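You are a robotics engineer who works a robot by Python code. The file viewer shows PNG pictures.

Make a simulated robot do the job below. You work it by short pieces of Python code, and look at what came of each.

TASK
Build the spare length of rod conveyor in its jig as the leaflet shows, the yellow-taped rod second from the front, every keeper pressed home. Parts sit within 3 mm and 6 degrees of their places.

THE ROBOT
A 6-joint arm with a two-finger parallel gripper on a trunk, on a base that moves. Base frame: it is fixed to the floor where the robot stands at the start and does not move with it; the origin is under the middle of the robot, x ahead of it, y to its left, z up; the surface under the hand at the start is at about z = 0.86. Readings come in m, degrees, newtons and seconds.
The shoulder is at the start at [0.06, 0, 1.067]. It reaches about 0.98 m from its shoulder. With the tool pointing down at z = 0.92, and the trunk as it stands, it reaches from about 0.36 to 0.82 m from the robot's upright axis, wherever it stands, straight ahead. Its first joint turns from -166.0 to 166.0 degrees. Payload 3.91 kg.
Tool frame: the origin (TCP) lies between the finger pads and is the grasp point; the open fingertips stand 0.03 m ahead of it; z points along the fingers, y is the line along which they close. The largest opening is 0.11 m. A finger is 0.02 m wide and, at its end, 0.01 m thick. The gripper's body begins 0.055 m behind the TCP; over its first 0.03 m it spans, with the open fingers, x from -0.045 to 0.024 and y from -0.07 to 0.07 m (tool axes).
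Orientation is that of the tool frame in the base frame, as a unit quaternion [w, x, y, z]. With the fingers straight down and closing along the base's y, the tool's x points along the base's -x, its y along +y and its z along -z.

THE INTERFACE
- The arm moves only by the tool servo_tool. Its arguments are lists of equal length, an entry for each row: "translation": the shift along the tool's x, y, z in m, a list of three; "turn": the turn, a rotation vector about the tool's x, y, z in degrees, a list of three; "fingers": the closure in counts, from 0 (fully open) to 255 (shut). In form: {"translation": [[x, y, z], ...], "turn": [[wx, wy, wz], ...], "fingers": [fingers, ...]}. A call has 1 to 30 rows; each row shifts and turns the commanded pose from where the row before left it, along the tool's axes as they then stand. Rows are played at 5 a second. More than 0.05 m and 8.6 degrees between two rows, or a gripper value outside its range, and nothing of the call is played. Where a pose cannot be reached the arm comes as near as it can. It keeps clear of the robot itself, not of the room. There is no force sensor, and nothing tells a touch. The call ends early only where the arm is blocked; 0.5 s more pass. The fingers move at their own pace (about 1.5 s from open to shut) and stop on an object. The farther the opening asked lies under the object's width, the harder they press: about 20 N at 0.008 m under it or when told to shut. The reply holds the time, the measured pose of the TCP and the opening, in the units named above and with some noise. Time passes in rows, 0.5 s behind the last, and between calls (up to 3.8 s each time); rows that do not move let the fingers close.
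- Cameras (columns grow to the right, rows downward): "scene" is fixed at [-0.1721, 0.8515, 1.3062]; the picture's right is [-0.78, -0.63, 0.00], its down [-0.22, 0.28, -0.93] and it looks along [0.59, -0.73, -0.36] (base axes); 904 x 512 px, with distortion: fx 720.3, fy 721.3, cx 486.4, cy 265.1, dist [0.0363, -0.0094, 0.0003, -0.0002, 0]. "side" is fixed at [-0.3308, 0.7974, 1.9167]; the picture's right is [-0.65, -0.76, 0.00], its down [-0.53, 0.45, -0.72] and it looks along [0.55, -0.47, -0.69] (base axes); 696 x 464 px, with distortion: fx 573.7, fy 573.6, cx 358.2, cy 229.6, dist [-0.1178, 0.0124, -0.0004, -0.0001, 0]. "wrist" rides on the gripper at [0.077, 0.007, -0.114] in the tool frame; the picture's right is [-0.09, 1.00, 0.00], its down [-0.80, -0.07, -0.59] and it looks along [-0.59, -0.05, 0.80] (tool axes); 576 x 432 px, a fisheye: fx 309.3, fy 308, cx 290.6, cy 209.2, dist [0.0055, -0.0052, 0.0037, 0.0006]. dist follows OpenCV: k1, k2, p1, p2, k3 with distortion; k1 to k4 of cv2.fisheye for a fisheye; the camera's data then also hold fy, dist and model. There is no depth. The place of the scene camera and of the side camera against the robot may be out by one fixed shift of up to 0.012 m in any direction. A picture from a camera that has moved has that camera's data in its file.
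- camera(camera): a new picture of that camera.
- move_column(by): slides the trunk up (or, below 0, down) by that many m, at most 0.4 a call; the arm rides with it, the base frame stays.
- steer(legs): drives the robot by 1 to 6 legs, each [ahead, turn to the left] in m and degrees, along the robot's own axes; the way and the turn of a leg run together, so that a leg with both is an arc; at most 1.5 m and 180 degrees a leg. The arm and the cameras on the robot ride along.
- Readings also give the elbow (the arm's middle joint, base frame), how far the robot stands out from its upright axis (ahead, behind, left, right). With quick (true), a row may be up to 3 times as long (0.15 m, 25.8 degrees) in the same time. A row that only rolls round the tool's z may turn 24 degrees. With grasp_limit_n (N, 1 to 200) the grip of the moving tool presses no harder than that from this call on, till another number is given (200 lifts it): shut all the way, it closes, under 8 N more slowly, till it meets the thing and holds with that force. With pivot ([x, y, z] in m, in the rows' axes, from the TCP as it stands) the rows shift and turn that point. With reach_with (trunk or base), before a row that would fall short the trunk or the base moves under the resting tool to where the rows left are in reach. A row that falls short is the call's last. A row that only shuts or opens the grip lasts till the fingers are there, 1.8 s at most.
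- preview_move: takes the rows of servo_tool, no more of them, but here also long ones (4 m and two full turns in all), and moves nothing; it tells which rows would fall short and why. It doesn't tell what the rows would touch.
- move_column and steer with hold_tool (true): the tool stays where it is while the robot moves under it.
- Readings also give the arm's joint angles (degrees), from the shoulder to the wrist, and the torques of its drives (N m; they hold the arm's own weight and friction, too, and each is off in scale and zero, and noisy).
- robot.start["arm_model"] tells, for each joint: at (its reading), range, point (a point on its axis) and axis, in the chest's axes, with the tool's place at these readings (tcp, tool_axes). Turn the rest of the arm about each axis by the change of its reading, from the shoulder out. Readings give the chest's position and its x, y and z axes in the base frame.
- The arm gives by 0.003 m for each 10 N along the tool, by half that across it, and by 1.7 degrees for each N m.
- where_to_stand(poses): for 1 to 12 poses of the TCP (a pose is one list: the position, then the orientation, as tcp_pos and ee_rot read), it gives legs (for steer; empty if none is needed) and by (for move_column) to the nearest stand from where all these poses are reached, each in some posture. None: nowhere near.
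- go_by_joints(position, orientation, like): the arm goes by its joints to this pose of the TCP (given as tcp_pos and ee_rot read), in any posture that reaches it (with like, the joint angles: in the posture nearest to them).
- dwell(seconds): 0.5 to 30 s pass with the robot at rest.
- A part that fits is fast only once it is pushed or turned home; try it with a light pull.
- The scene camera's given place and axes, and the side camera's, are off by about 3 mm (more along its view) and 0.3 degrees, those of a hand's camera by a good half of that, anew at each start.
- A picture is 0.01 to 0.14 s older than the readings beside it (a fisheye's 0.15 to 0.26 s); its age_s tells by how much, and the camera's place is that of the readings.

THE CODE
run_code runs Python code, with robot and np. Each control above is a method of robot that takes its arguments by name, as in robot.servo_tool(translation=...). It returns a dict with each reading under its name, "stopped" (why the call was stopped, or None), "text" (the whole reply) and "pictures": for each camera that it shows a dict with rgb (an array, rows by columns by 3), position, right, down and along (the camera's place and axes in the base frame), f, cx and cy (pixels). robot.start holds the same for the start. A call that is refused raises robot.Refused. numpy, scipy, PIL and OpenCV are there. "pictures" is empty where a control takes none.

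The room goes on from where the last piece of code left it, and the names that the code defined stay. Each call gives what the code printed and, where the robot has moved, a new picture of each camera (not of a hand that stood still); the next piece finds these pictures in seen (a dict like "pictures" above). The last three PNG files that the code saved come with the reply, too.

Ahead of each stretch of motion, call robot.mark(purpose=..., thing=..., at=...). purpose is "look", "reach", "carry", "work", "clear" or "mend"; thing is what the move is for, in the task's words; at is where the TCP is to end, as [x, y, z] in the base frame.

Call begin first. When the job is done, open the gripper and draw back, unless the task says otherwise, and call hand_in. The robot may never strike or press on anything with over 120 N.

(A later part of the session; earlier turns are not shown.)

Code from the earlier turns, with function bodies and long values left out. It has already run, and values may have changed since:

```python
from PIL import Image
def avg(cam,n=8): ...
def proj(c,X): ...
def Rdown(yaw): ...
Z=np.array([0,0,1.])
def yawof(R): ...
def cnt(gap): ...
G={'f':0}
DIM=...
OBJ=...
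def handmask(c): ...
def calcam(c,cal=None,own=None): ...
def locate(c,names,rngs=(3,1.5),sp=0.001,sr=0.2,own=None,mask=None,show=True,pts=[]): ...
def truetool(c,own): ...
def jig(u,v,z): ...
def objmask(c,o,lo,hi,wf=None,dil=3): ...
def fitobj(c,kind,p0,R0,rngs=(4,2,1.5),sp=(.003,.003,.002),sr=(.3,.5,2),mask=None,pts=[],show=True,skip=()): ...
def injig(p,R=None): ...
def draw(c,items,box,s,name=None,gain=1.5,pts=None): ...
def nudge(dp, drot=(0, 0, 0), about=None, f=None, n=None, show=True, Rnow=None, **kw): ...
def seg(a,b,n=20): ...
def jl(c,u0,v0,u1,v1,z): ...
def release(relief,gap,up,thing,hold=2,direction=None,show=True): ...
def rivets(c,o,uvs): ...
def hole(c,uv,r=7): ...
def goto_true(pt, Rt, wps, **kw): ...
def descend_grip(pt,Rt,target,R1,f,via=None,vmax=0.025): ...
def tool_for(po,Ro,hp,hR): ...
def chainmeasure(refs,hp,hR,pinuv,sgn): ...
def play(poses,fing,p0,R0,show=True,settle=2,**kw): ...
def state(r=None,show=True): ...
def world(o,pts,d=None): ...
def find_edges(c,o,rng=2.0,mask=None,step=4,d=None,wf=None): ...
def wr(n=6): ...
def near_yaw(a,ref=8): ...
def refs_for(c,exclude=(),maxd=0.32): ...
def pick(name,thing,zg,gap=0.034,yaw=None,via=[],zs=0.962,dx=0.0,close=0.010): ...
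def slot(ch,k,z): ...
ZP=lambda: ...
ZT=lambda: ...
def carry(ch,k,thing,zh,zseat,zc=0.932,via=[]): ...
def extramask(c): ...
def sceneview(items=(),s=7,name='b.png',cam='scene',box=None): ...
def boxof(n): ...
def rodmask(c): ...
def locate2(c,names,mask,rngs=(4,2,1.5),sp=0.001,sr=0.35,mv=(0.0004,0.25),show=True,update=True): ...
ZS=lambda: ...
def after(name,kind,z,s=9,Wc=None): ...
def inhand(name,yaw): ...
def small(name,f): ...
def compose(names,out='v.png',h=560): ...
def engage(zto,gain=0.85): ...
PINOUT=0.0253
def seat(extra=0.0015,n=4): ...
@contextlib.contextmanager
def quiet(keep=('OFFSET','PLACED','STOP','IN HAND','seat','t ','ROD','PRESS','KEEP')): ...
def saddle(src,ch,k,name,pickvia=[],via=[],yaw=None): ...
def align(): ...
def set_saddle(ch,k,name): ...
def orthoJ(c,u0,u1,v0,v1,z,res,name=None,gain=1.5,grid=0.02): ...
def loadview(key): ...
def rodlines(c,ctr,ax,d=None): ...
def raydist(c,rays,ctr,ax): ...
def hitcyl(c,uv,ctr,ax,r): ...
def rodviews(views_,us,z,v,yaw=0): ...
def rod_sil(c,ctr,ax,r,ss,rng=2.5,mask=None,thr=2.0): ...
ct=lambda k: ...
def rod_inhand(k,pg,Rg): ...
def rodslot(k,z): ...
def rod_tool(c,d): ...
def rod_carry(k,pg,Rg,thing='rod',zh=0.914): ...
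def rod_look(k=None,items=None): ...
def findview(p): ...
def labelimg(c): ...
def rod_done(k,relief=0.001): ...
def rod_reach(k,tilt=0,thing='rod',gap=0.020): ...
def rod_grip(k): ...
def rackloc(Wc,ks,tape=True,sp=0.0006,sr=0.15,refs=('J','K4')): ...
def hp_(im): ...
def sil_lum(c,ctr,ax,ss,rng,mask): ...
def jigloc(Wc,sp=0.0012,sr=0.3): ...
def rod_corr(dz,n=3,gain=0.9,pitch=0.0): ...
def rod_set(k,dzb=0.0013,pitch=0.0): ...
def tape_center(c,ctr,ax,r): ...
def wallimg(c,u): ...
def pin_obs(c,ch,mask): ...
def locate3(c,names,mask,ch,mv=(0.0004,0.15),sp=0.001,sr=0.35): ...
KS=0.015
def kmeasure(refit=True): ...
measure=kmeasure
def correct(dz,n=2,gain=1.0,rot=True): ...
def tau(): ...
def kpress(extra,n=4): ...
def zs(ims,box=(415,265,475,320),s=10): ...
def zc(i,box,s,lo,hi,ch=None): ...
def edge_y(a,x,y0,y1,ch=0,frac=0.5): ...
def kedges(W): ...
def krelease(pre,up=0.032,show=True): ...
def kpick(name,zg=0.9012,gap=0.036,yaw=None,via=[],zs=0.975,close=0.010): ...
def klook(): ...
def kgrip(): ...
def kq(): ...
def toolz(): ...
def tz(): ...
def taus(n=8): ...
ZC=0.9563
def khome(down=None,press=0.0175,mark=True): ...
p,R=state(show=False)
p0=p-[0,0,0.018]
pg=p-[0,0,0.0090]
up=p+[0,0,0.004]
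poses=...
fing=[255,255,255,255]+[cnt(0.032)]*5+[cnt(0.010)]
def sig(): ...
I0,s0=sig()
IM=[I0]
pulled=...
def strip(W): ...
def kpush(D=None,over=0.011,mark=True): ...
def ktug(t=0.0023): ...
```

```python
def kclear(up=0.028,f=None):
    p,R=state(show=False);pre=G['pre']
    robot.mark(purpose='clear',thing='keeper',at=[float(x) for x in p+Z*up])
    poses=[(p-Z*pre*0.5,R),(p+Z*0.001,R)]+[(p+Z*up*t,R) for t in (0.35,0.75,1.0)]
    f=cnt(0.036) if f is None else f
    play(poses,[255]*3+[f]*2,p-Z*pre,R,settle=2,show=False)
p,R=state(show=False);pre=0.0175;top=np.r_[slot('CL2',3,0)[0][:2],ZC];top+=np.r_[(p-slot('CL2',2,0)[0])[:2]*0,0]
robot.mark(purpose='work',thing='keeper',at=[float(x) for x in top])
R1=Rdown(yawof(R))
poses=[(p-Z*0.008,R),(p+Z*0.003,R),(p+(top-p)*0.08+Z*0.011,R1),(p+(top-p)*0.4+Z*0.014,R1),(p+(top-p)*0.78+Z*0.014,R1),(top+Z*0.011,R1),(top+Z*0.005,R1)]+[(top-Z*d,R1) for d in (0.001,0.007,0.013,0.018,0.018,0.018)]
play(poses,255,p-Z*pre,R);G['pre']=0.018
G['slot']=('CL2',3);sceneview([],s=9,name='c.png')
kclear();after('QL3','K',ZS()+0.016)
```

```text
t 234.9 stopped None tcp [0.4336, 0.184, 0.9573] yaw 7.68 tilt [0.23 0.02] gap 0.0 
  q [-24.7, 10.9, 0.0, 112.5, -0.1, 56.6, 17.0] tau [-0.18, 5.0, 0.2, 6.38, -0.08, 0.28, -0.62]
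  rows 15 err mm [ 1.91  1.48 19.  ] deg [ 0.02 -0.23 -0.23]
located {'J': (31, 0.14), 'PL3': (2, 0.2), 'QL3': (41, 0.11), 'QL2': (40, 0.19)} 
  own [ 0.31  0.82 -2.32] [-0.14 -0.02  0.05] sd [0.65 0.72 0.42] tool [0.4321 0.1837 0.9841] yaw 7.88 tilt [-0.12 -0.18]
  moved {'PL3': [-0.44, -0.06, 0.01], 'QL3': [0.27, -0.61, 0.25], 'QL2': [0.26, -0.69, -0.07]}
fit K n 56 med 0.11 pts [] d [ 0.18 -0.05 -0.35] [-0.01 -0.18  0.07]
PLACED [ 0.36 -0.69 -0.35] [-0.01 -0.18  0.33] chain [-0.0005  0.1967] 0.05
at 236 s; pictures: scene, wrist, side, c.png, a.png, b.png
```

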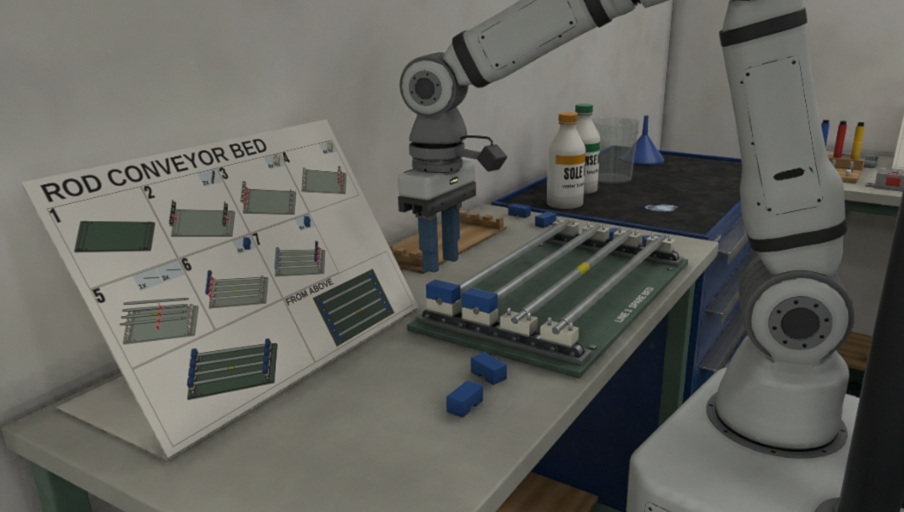

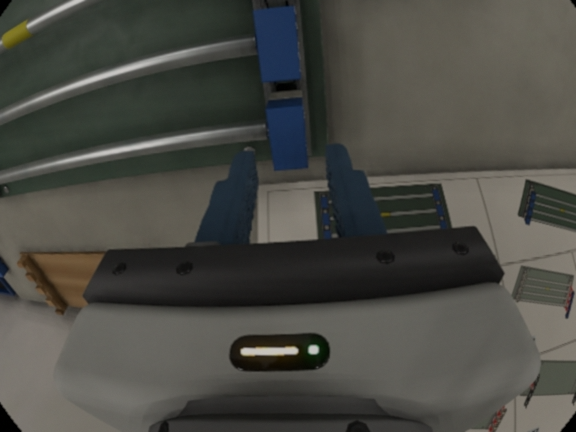

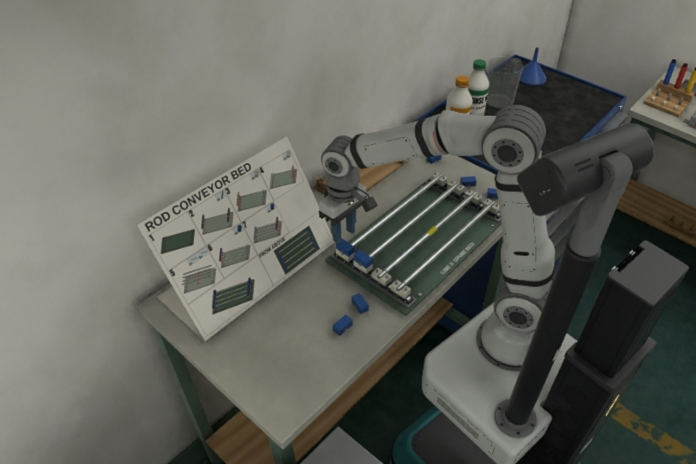

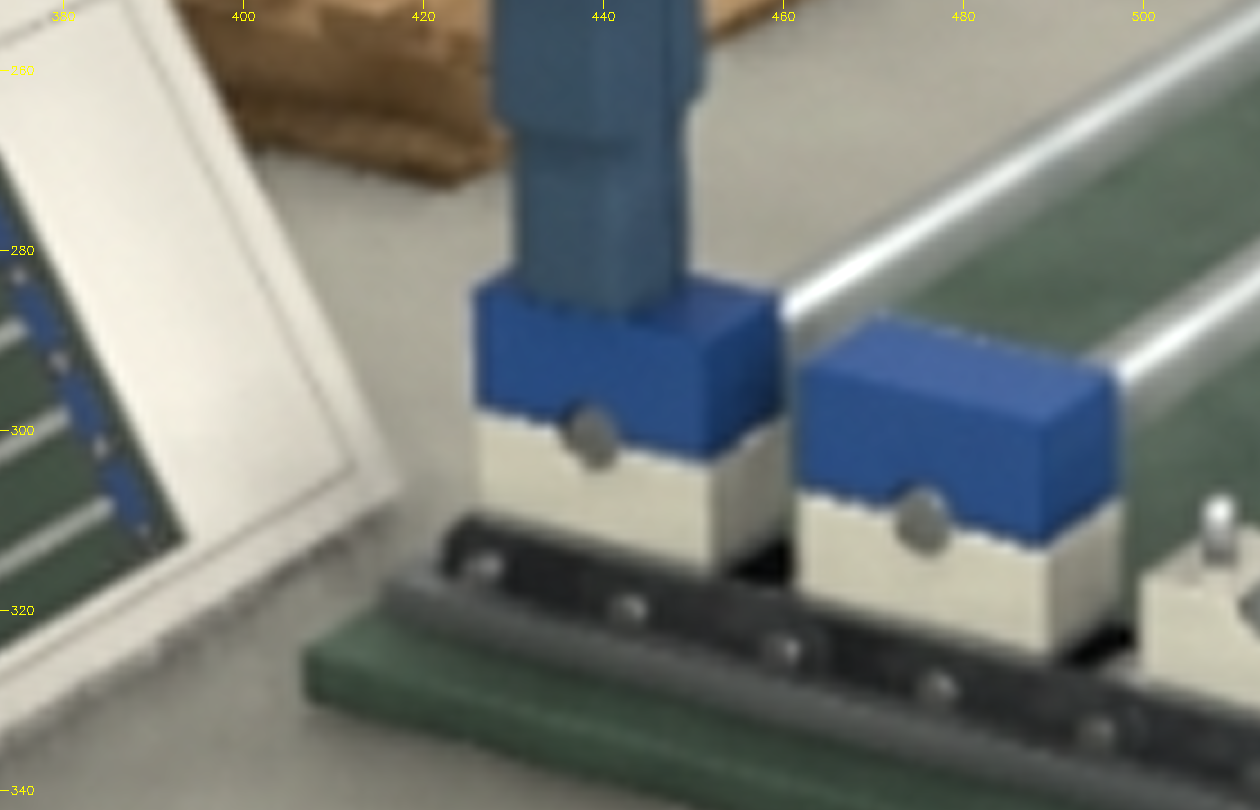

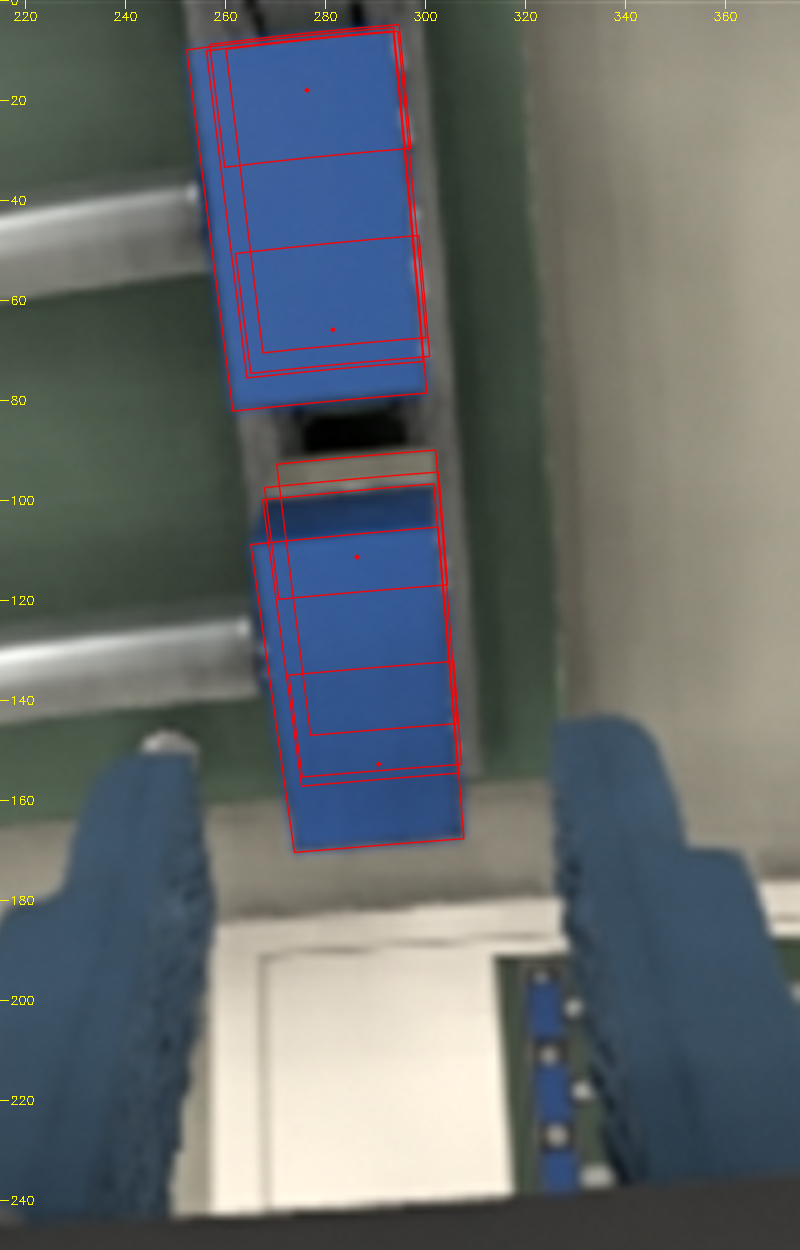

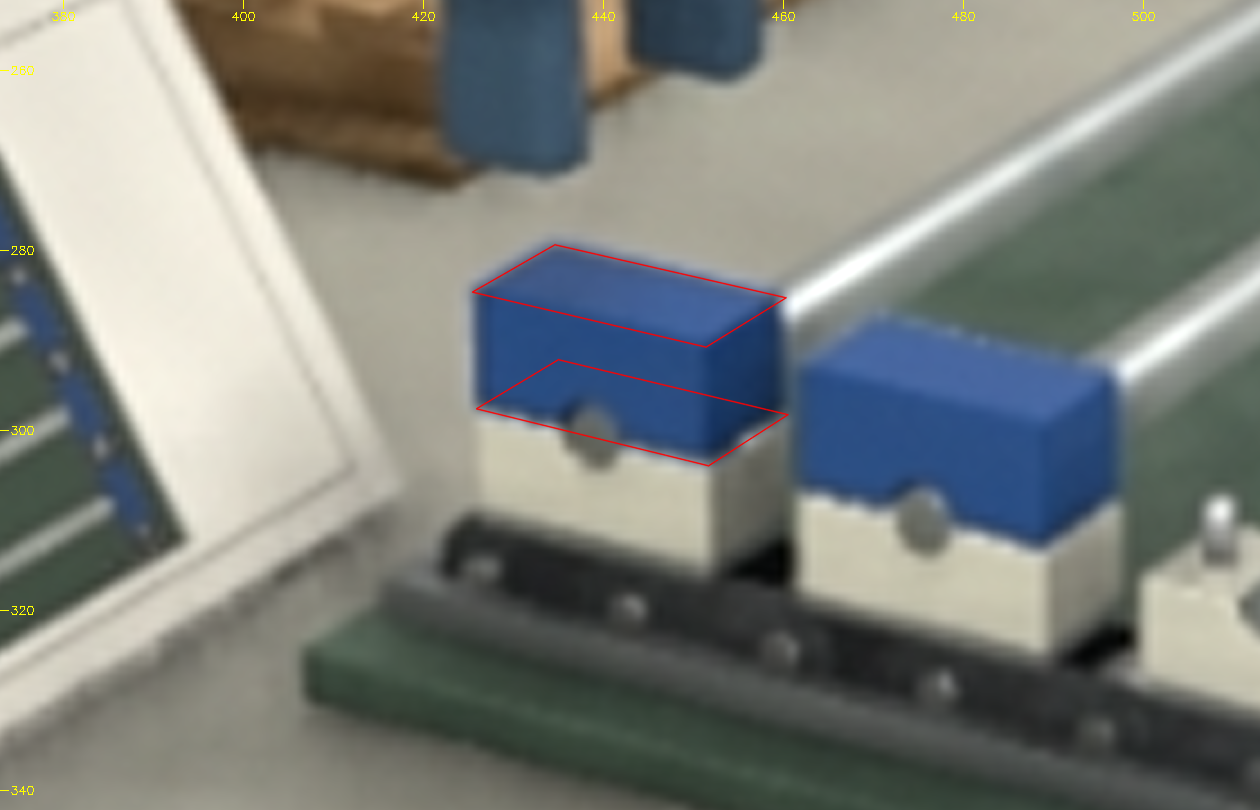

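```python
def kfetch(name,**kw):
    with quiet(): kpick(name,**kw)
    o=OBJ[name];po,Ro=G['ko'];print([l for l in G['out'].splitlines() if l.startswith(('fit K','SEEN','t '))])
    d=np.linalg.norm(po[:2]-np.array(o[1:3]));return d<0.005 and G['r']['stopped'] is None
if kfetch('K2',yaw=OBJ['K2'][3]+180):
    kgrip()
    if 0.019<G['r']['finger_gap']<0.024:
        carry('CL2',1,'keeper',ZT()+0.0045,DIM['zt']+ZS()+0.016)
```

```text
t 240.1 stopped None tcp [0.2813, 0.3112, 0.924] yaw 96.65 tilt [ 0.26 -0.23] gap 0.0359 
['t 240.1 stopped None tcp [0.2813, 0.3112, 0.924] yaw 96.65 tilt [ 0.26 -0.23] gap 0.0359 ', 'fit K n 78 med 0.14 pts [] d [ 0.26 -0.29  0.34] [0.   0.19 0.  ]', 'SEEN [0.2816 0.3125 0.8577] yaw 96.84 from tool [  1.1   1.9 -66.3] tool yaw 96.69']
t 242.3 stopped None tcp [0.2845, 0.3145, 0.9005] yaw 97.22 tilt [-0.17  0.15] gap 0.0217 
  q [-51.3, 10.3, 0.0, 123.4, 0.4, 46.3, -46.1] tau [-0.1, -9.0, 0.27, -9.99, 0.08, 0.2, -0.58]
  rows 7 err mm [ 2.13  1.37 -1.04] deg [0.15 0.17 0.38]
located {'K1': (53, 0.1)} 
  own [-0.29 -0.08 -0.08] [-0.06  0.03 -0.16] sd [0.63 0.64 0.32] tool [0.2836 0.3137 0.9003] yaw 97.06 tilt [-0.23  0.09]
  moved {}
fit K n 45 med 0.21 pts [] d [-0.44 -0.14 -0.16] [-0.01  0.43  0.12]
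IN HAND [ 1.46 -0.14 43.09] [-0.2251  0.5434  0.1149]
t 246.5 stopped None tcp [0.3157, 0.1659, 0.9599] yaw 7.79 tilt [0.54 0.5 ] gap 0.0217 
  q [-30.4, -5.0, 0.0, 130.7, 0.2, 53.8, 22.5] tau [0.05, -4.5, 0.47, -11.07, 0.25, 0.3, -0.61]
  rows 19 err mm [-1.74 -0.55 -0.71] deg [ 0.2  -0.03 -0.08]
KEEP loc {'J': 35, 'K1': 48, 'PL1': 8, 'PL0': 40} pins [(0, [-0.6, -0.3]), (1, [0.1, 0.3])] own [-0.4  0.6 -0.5] [0.19 0.27 0.02] chain moved [ 0.1  -0.03 -0.04]
fit K n 22 med 0.09 pts [] d [-0.15  0.01 -0.01] [ 0.    0.02 -0.01]
OFFSET mm [-2.99  1.13] over saddle 13.22 rot [ 0.43  0.24 -0.05] in hand [ 1.61 -0.13 43.1 ] tool z 0.9590
at 247 s; pictures: scene, wrist, side, c.png, a.png
```

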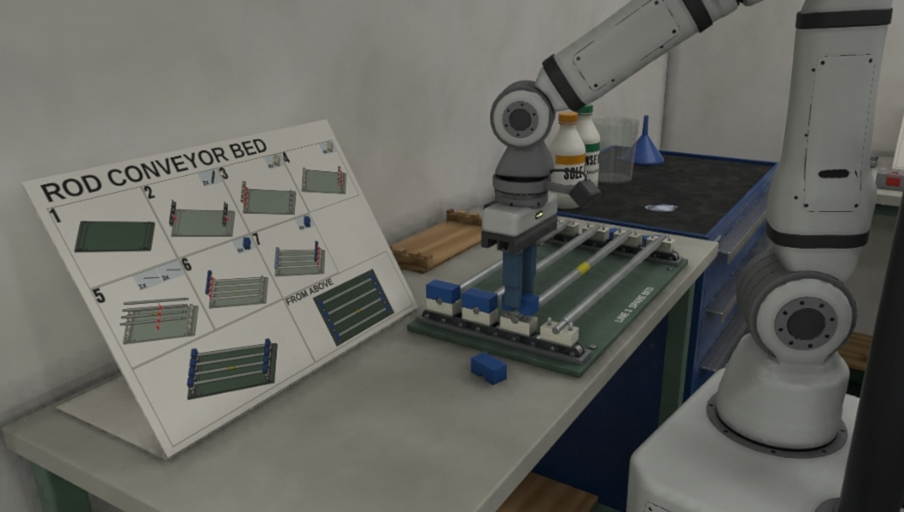

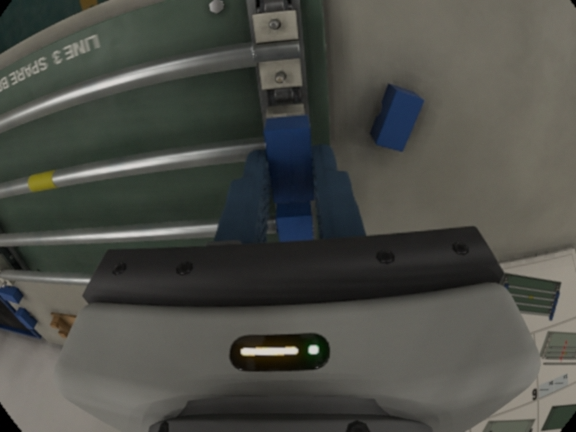

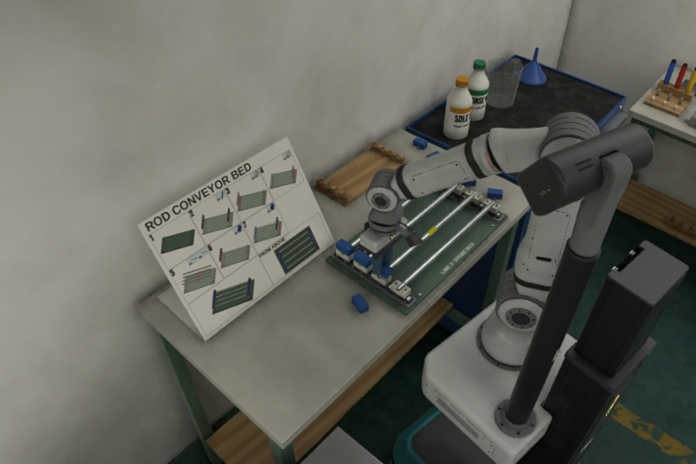

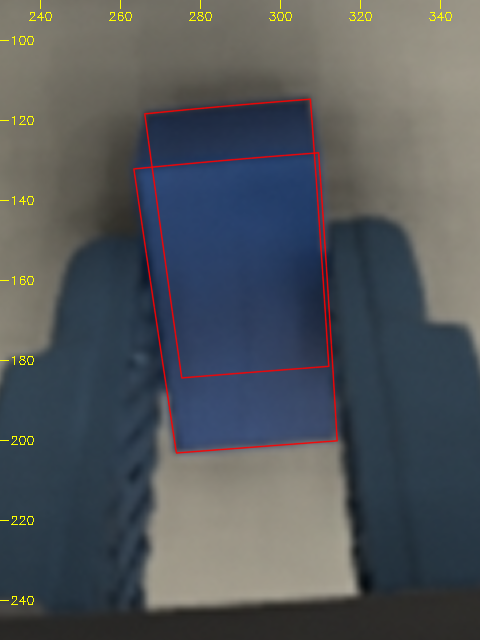

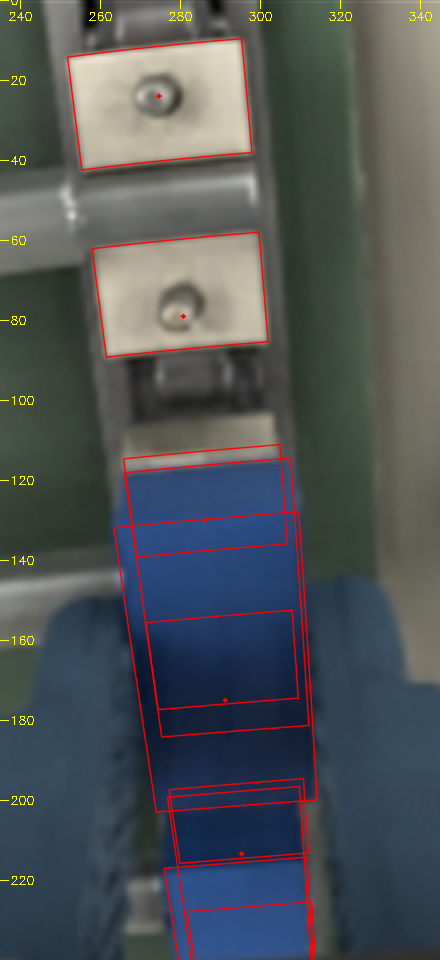

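```python
def kplace():
    align()
    if np.hypot(*G['e'][:2])>0.0024: print('not aligned');return False
    engage(PINOUT-0.005)
    if G['e'][2]-KS>0.0072 or np.hypot(*G['e'][:2])>0.0014: print('not entered');return False
    khome(press=0.018);sceneview([],s=9,name='c.png')
    if G['r']['stopped'] or G['r']['tcp_pos'][2]>0.9595: print('check press');return False
    kclear();ch,k=G['slot'];after('Q'+ch[1]+str(k),'K',ZS()+0.016);return True
kplace()
```

```text
t 247.4 stopped None tcp [0.3178, 0.1653, 0.9597] yaw 7.79 tilt [0.54 0.5 ] gap 0.0217 
  q [-30.0, -4.7, 0.0, 130.4, 0.2, 53.7, 22.1] tau [-0.56, -4.74, -0.07, -10.59, 0.04, 0.19, -0.51]
  rows 4 err mm [-0.7   0.03 -0.28] deg [-0.    0.   -0.05]
KEEP loc {'J': 35, 'K1': 48, 'PL1': 13, 'PL0': 40} pins [(0, [-0.2, -0.2]), (1, [0.1, 0.3])] own [-0.3  0.7 -0.4] [-0.05 -0.01  0.03] chain moved [-0.   -0.03 -0.02]
fit K n 23 med 0.08 pts [] d [-0.19 -0.03 -0.06] [ 0.01  0.01 -0.01]
OFFSET mm [-0.31 -0.37] over saddle 13.50 rot [ 0.14  0.03 -0.  ] in hand [ 1.65 -0.17 43.15] tool z 0.9594
t 248.7 stopped None tcp [0.3191, 0.1676, 0.9566] yaw 7.79 tilt [0.42 0.6 ] gap 0.0217 
  q [-30.1, -4.2, 0.0, 130.4, 0.4, 53.4, 22.1] tau [0.73, -1.34, 0.32, -5.7, -0.48, -0.07, -0.56]
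  rows 6 err mm [1.39 1.28 5.45] deg [ 0.17  0.05 -0.03]
KEEP loc {'J': 37, 'K1': 50, 'PL1': 11, 'PL0': 41} pins [(0, [-0.1, -0.2]), (1, [0.0, 0.5])] own [-1.3  0.9  0.7] [-0.28 -0.03  0.01] chain moved [-0.03  0.11 -0.03]
fit K n 21 med 0.08 pts [] d [-0.22  0.02  0.03] [-0.01  0.01 -0.01]
OFFSET mm [0.26 1.43] over saddle 11.56 rot [0.02 0.12 0.  ] in hand [ 1.67 -0.12 43.06] tool z 0.9573
not entered
at 249 s; pictures: scene, wrist, side, a.png
```

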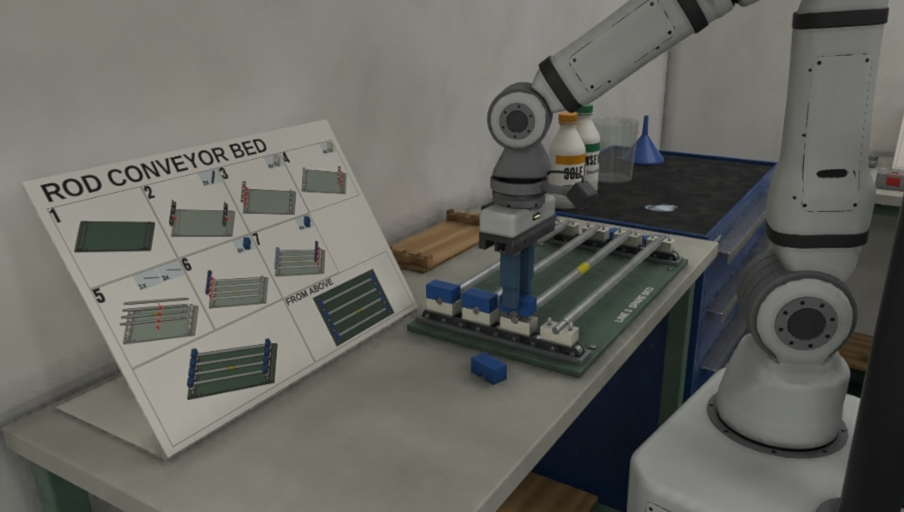

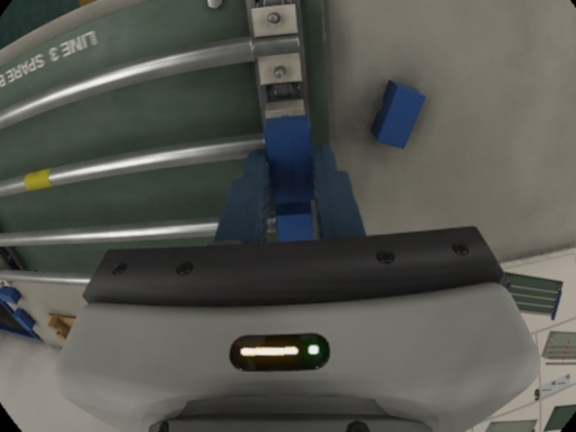

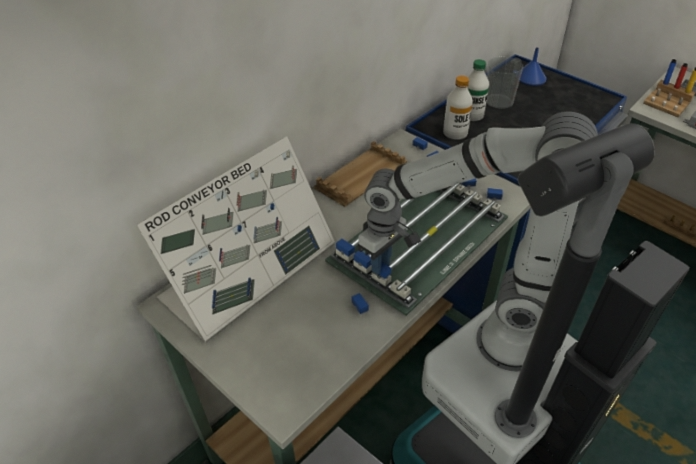

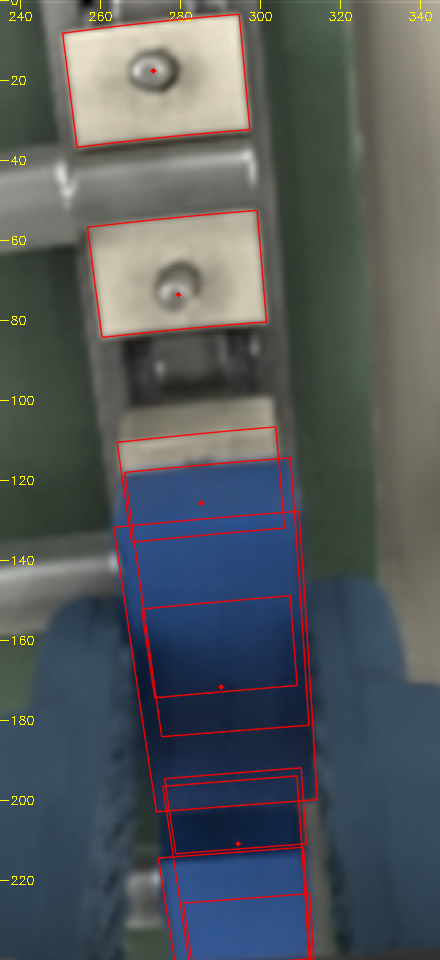

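```python
AIM=np.array([0.0003,-0.00035,0])
p,R=G.pop('true');e,Rs=G['e'],G['Rs']
robot.mark(purpose='mend',thing='keeper',at=[float(x) for x in p-Z*0.006])
lat=Rs@(-(e-AIM)*[1,1,0]);p0=p-Z*0.0062
play([(p+lat*0.3-Z*0.001,R),(p+lat-Z*0.0004,R),(p+lat-Z*0.0012,R),(p+lat-Z*0.0035,R)],G['f'],p0,R);measure()
```

```text
t 250.0 stopped None tcp [0.319, 0.1649, 0.9553] yaw 7.79 tilt [0.42 0.6 ] gap 0.0217 
  q [-29.7, -4.4, 0.0, 130.6, 0.4, 53.2, 21.6] tau [0.45, -3.54, 0.3, -9.44, -0.33, 0.09, -0.57]
  rows 6 err mm [ 0.84 -1.33  1.48] deg [ 0.3  -0.03  0.  ]
KEEP loc {'J': 33, 'K1': 42, 'PL1': 14, 'PL0': 40} pins [(0, [-0.2, -0.1]), (1, [0.1, 0.4])] own [-0.2  0.   0.8] [0.03 0.06 0.07] chain moved [ 0.04 -0.17  0.01]
fit K n 23 med 0.06 pts [] d [-0.19 -0.06 -0.02] [ 0.01 -0.    0.01]
OFFSET mm [ 0.66 -1.27] over saddle 10.17 rot [0.31 0.14 0.08] in hand [ 1.65 -0.2  43.11] tool z 0.9560
at 250 s; pictures: scene, wrist, side, a.png
```

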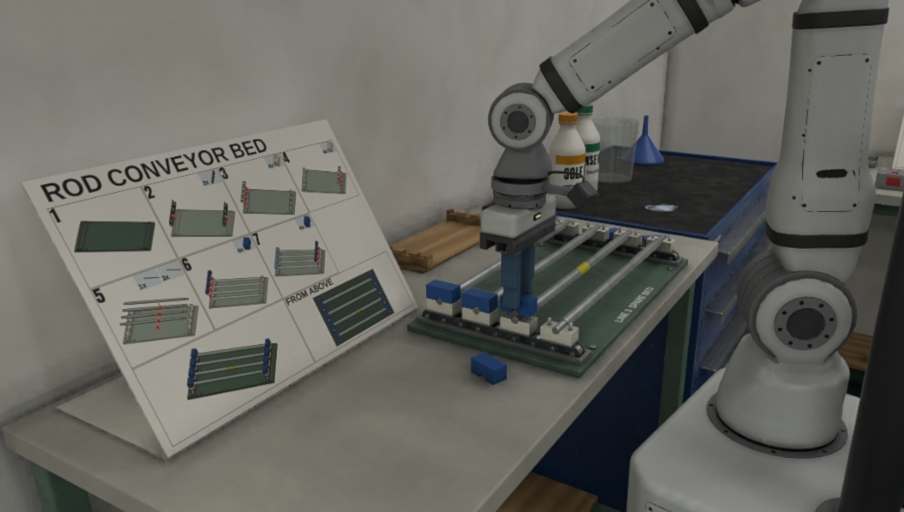

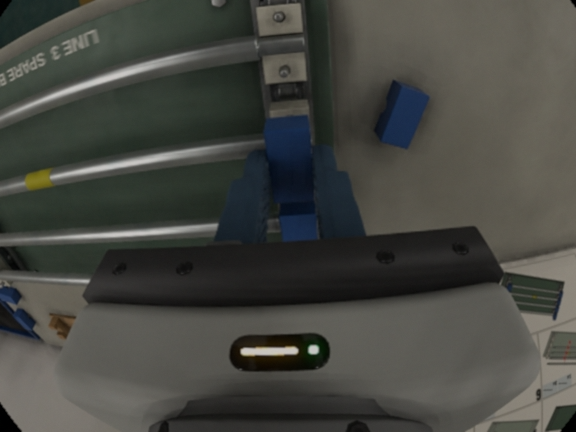

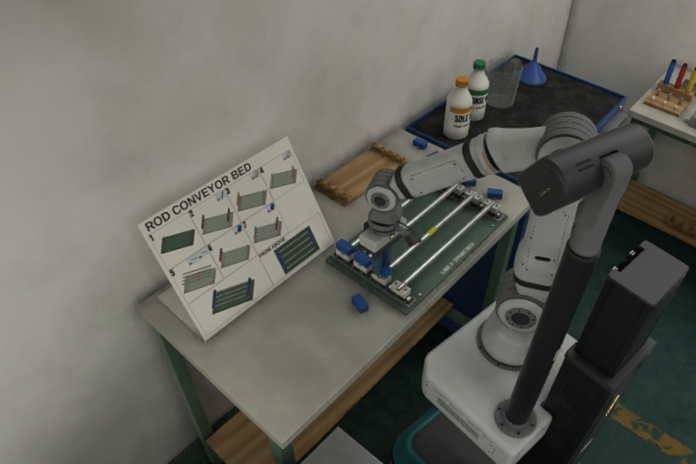

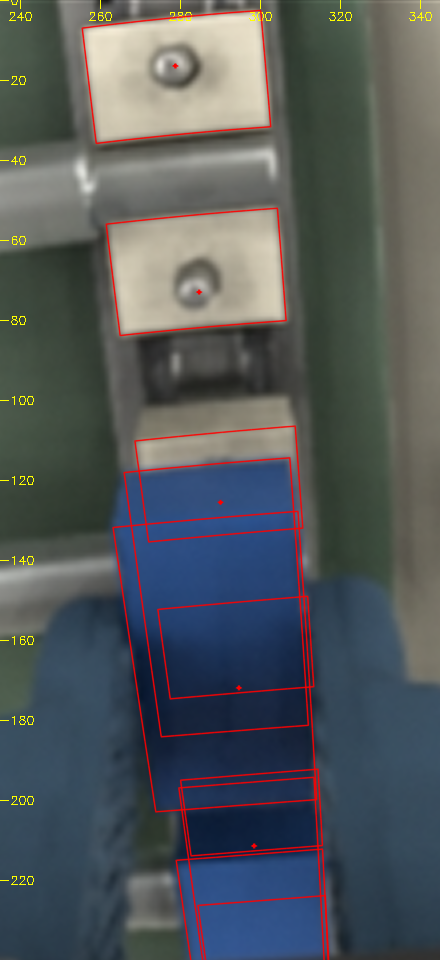

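```python
p,R=G.pop('true');e,Rs=G['e'],G['Rs']
lat=Rs@(-(e-AIM)*[1.3,0.9,0])
play([(p+lat,R),(p+lat,R),(p+lat-Z*0.0015,R)],G['f'],p,R);measure()
```

```text
t 251.1 stopped None tcp [0.3196, 0.1649, 0.9526] yaw 7.79 tilt [0.42 0.6 ] gap 0.0217 
  q [-29.7, -4.1, 0.0, 131.0, 0.4, 52.6, 21.6] tau [0.88, -4.48, 0.32, -10.32, -0.66, 0.13, -0.51]
  rows 5 err mm [ 1.48 -0.94 -1.88] deg [ 0.03 -0.09 -0.07]
KEEP loc {'J': 41, 'K1': 51, 'PL1': 11, 'PL0': 42} pins [(0, [-0.0, -0.0]), (1, [0.0, 0.4])] own [-1.5  1.5  0.1] [-0.34 -0.04  0.11] chain moved [-0.01  0.05  0.  ]
fit K n 23 med 0.09 pts [] d [-0.19 -0.05  0.01] [ 0.01  0.01 -0.  ]
OFFSET mm [ 0.26 -0.7 ] over saddle 6.90 rot [-0.03  0.13  0.1 ] in hand [ 1.65 -0.19 43.08] tool z 0.9527
at 251 s; pictures: scene, wrist, side, a.png
```

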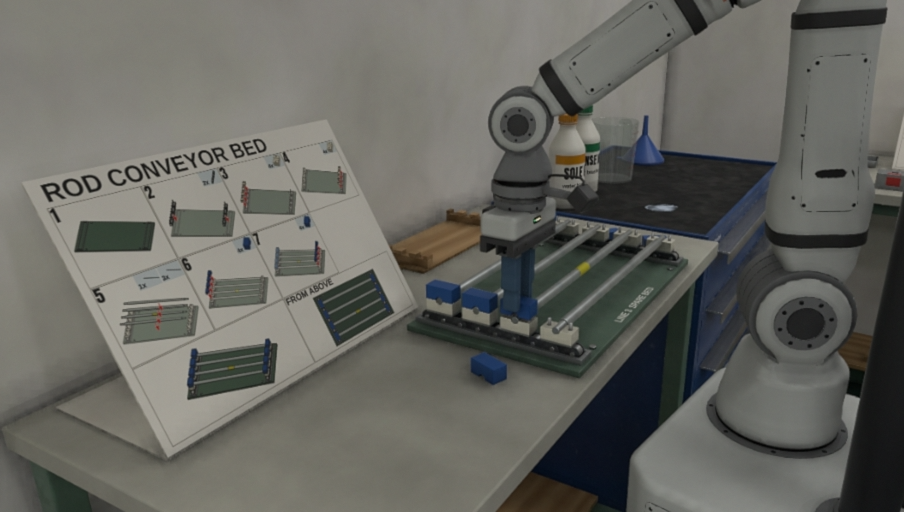

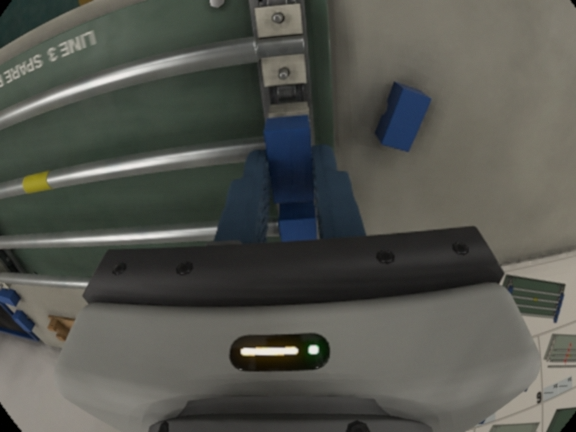

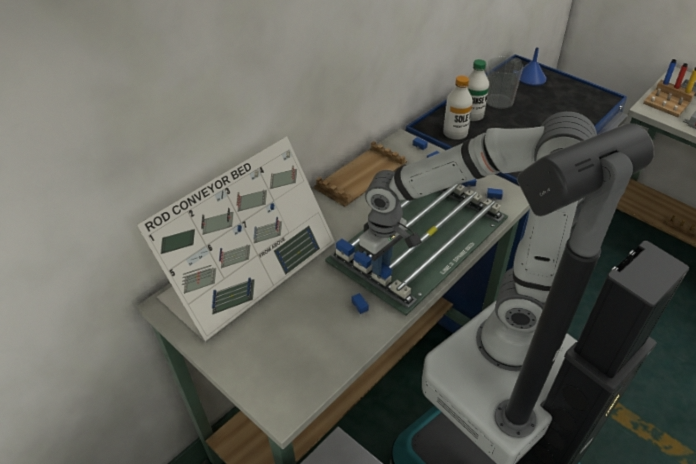

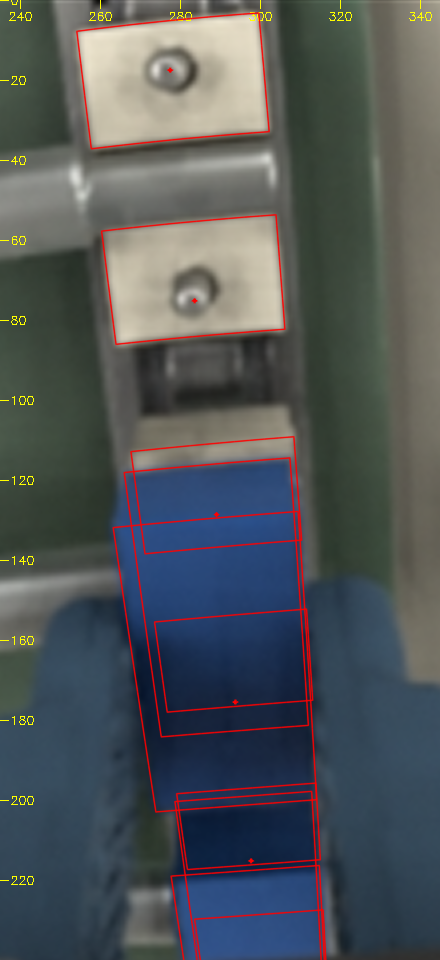

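```python
def kfinish():
    khome(press=0.018);sceneview([],s=9,name='c.png')
    if G['r']['stopped'] or G['r']['tcp_pos'][2]>0.9595: print('check press');return False
    kclear();ch,k=G['slot']
    with quiet(): after('Q'+ch[1]+str(k),'K',ZS()+0.016)
    print([l for l in G['out'].splitlines() if l.startswith('PLACED')]);return True
robot.mark(purpose='carry',thing='keeper',at=[float(x) for x in G['true'][0]-Z*0.0055])
kfinish()
```

```text
t 255.4 stopped None tcp [0.3179, 0.1651, 0.9561] yaw 7.80 tilt [0.23 0.02] gap 0.0002 
  q [-30.2, -3.9, 0.0, 130.2, 0.0, 53.8, 22.4] tau [-0.48, 7.93, 0.17, 5.74, 0.44, -1.06, -0.64]
  rows 12 err mm [ 1.4  -1.21 17.8 ] deg [ 0.02 -0.23 -0.1 ]
PLACED [ 0.29 -0.72  0.78] [-0.03 -0.14  0.05] chain [-0.0004  0.1966] -0.03
['PLACED [ 0.29 -0.72  0.78] [-0.03 -0.14  0.05] chain [-0.0004  0.1966] -0.03']
at 257 s; pictures: scene, wrist, side, c.png, a.png, b.png
```

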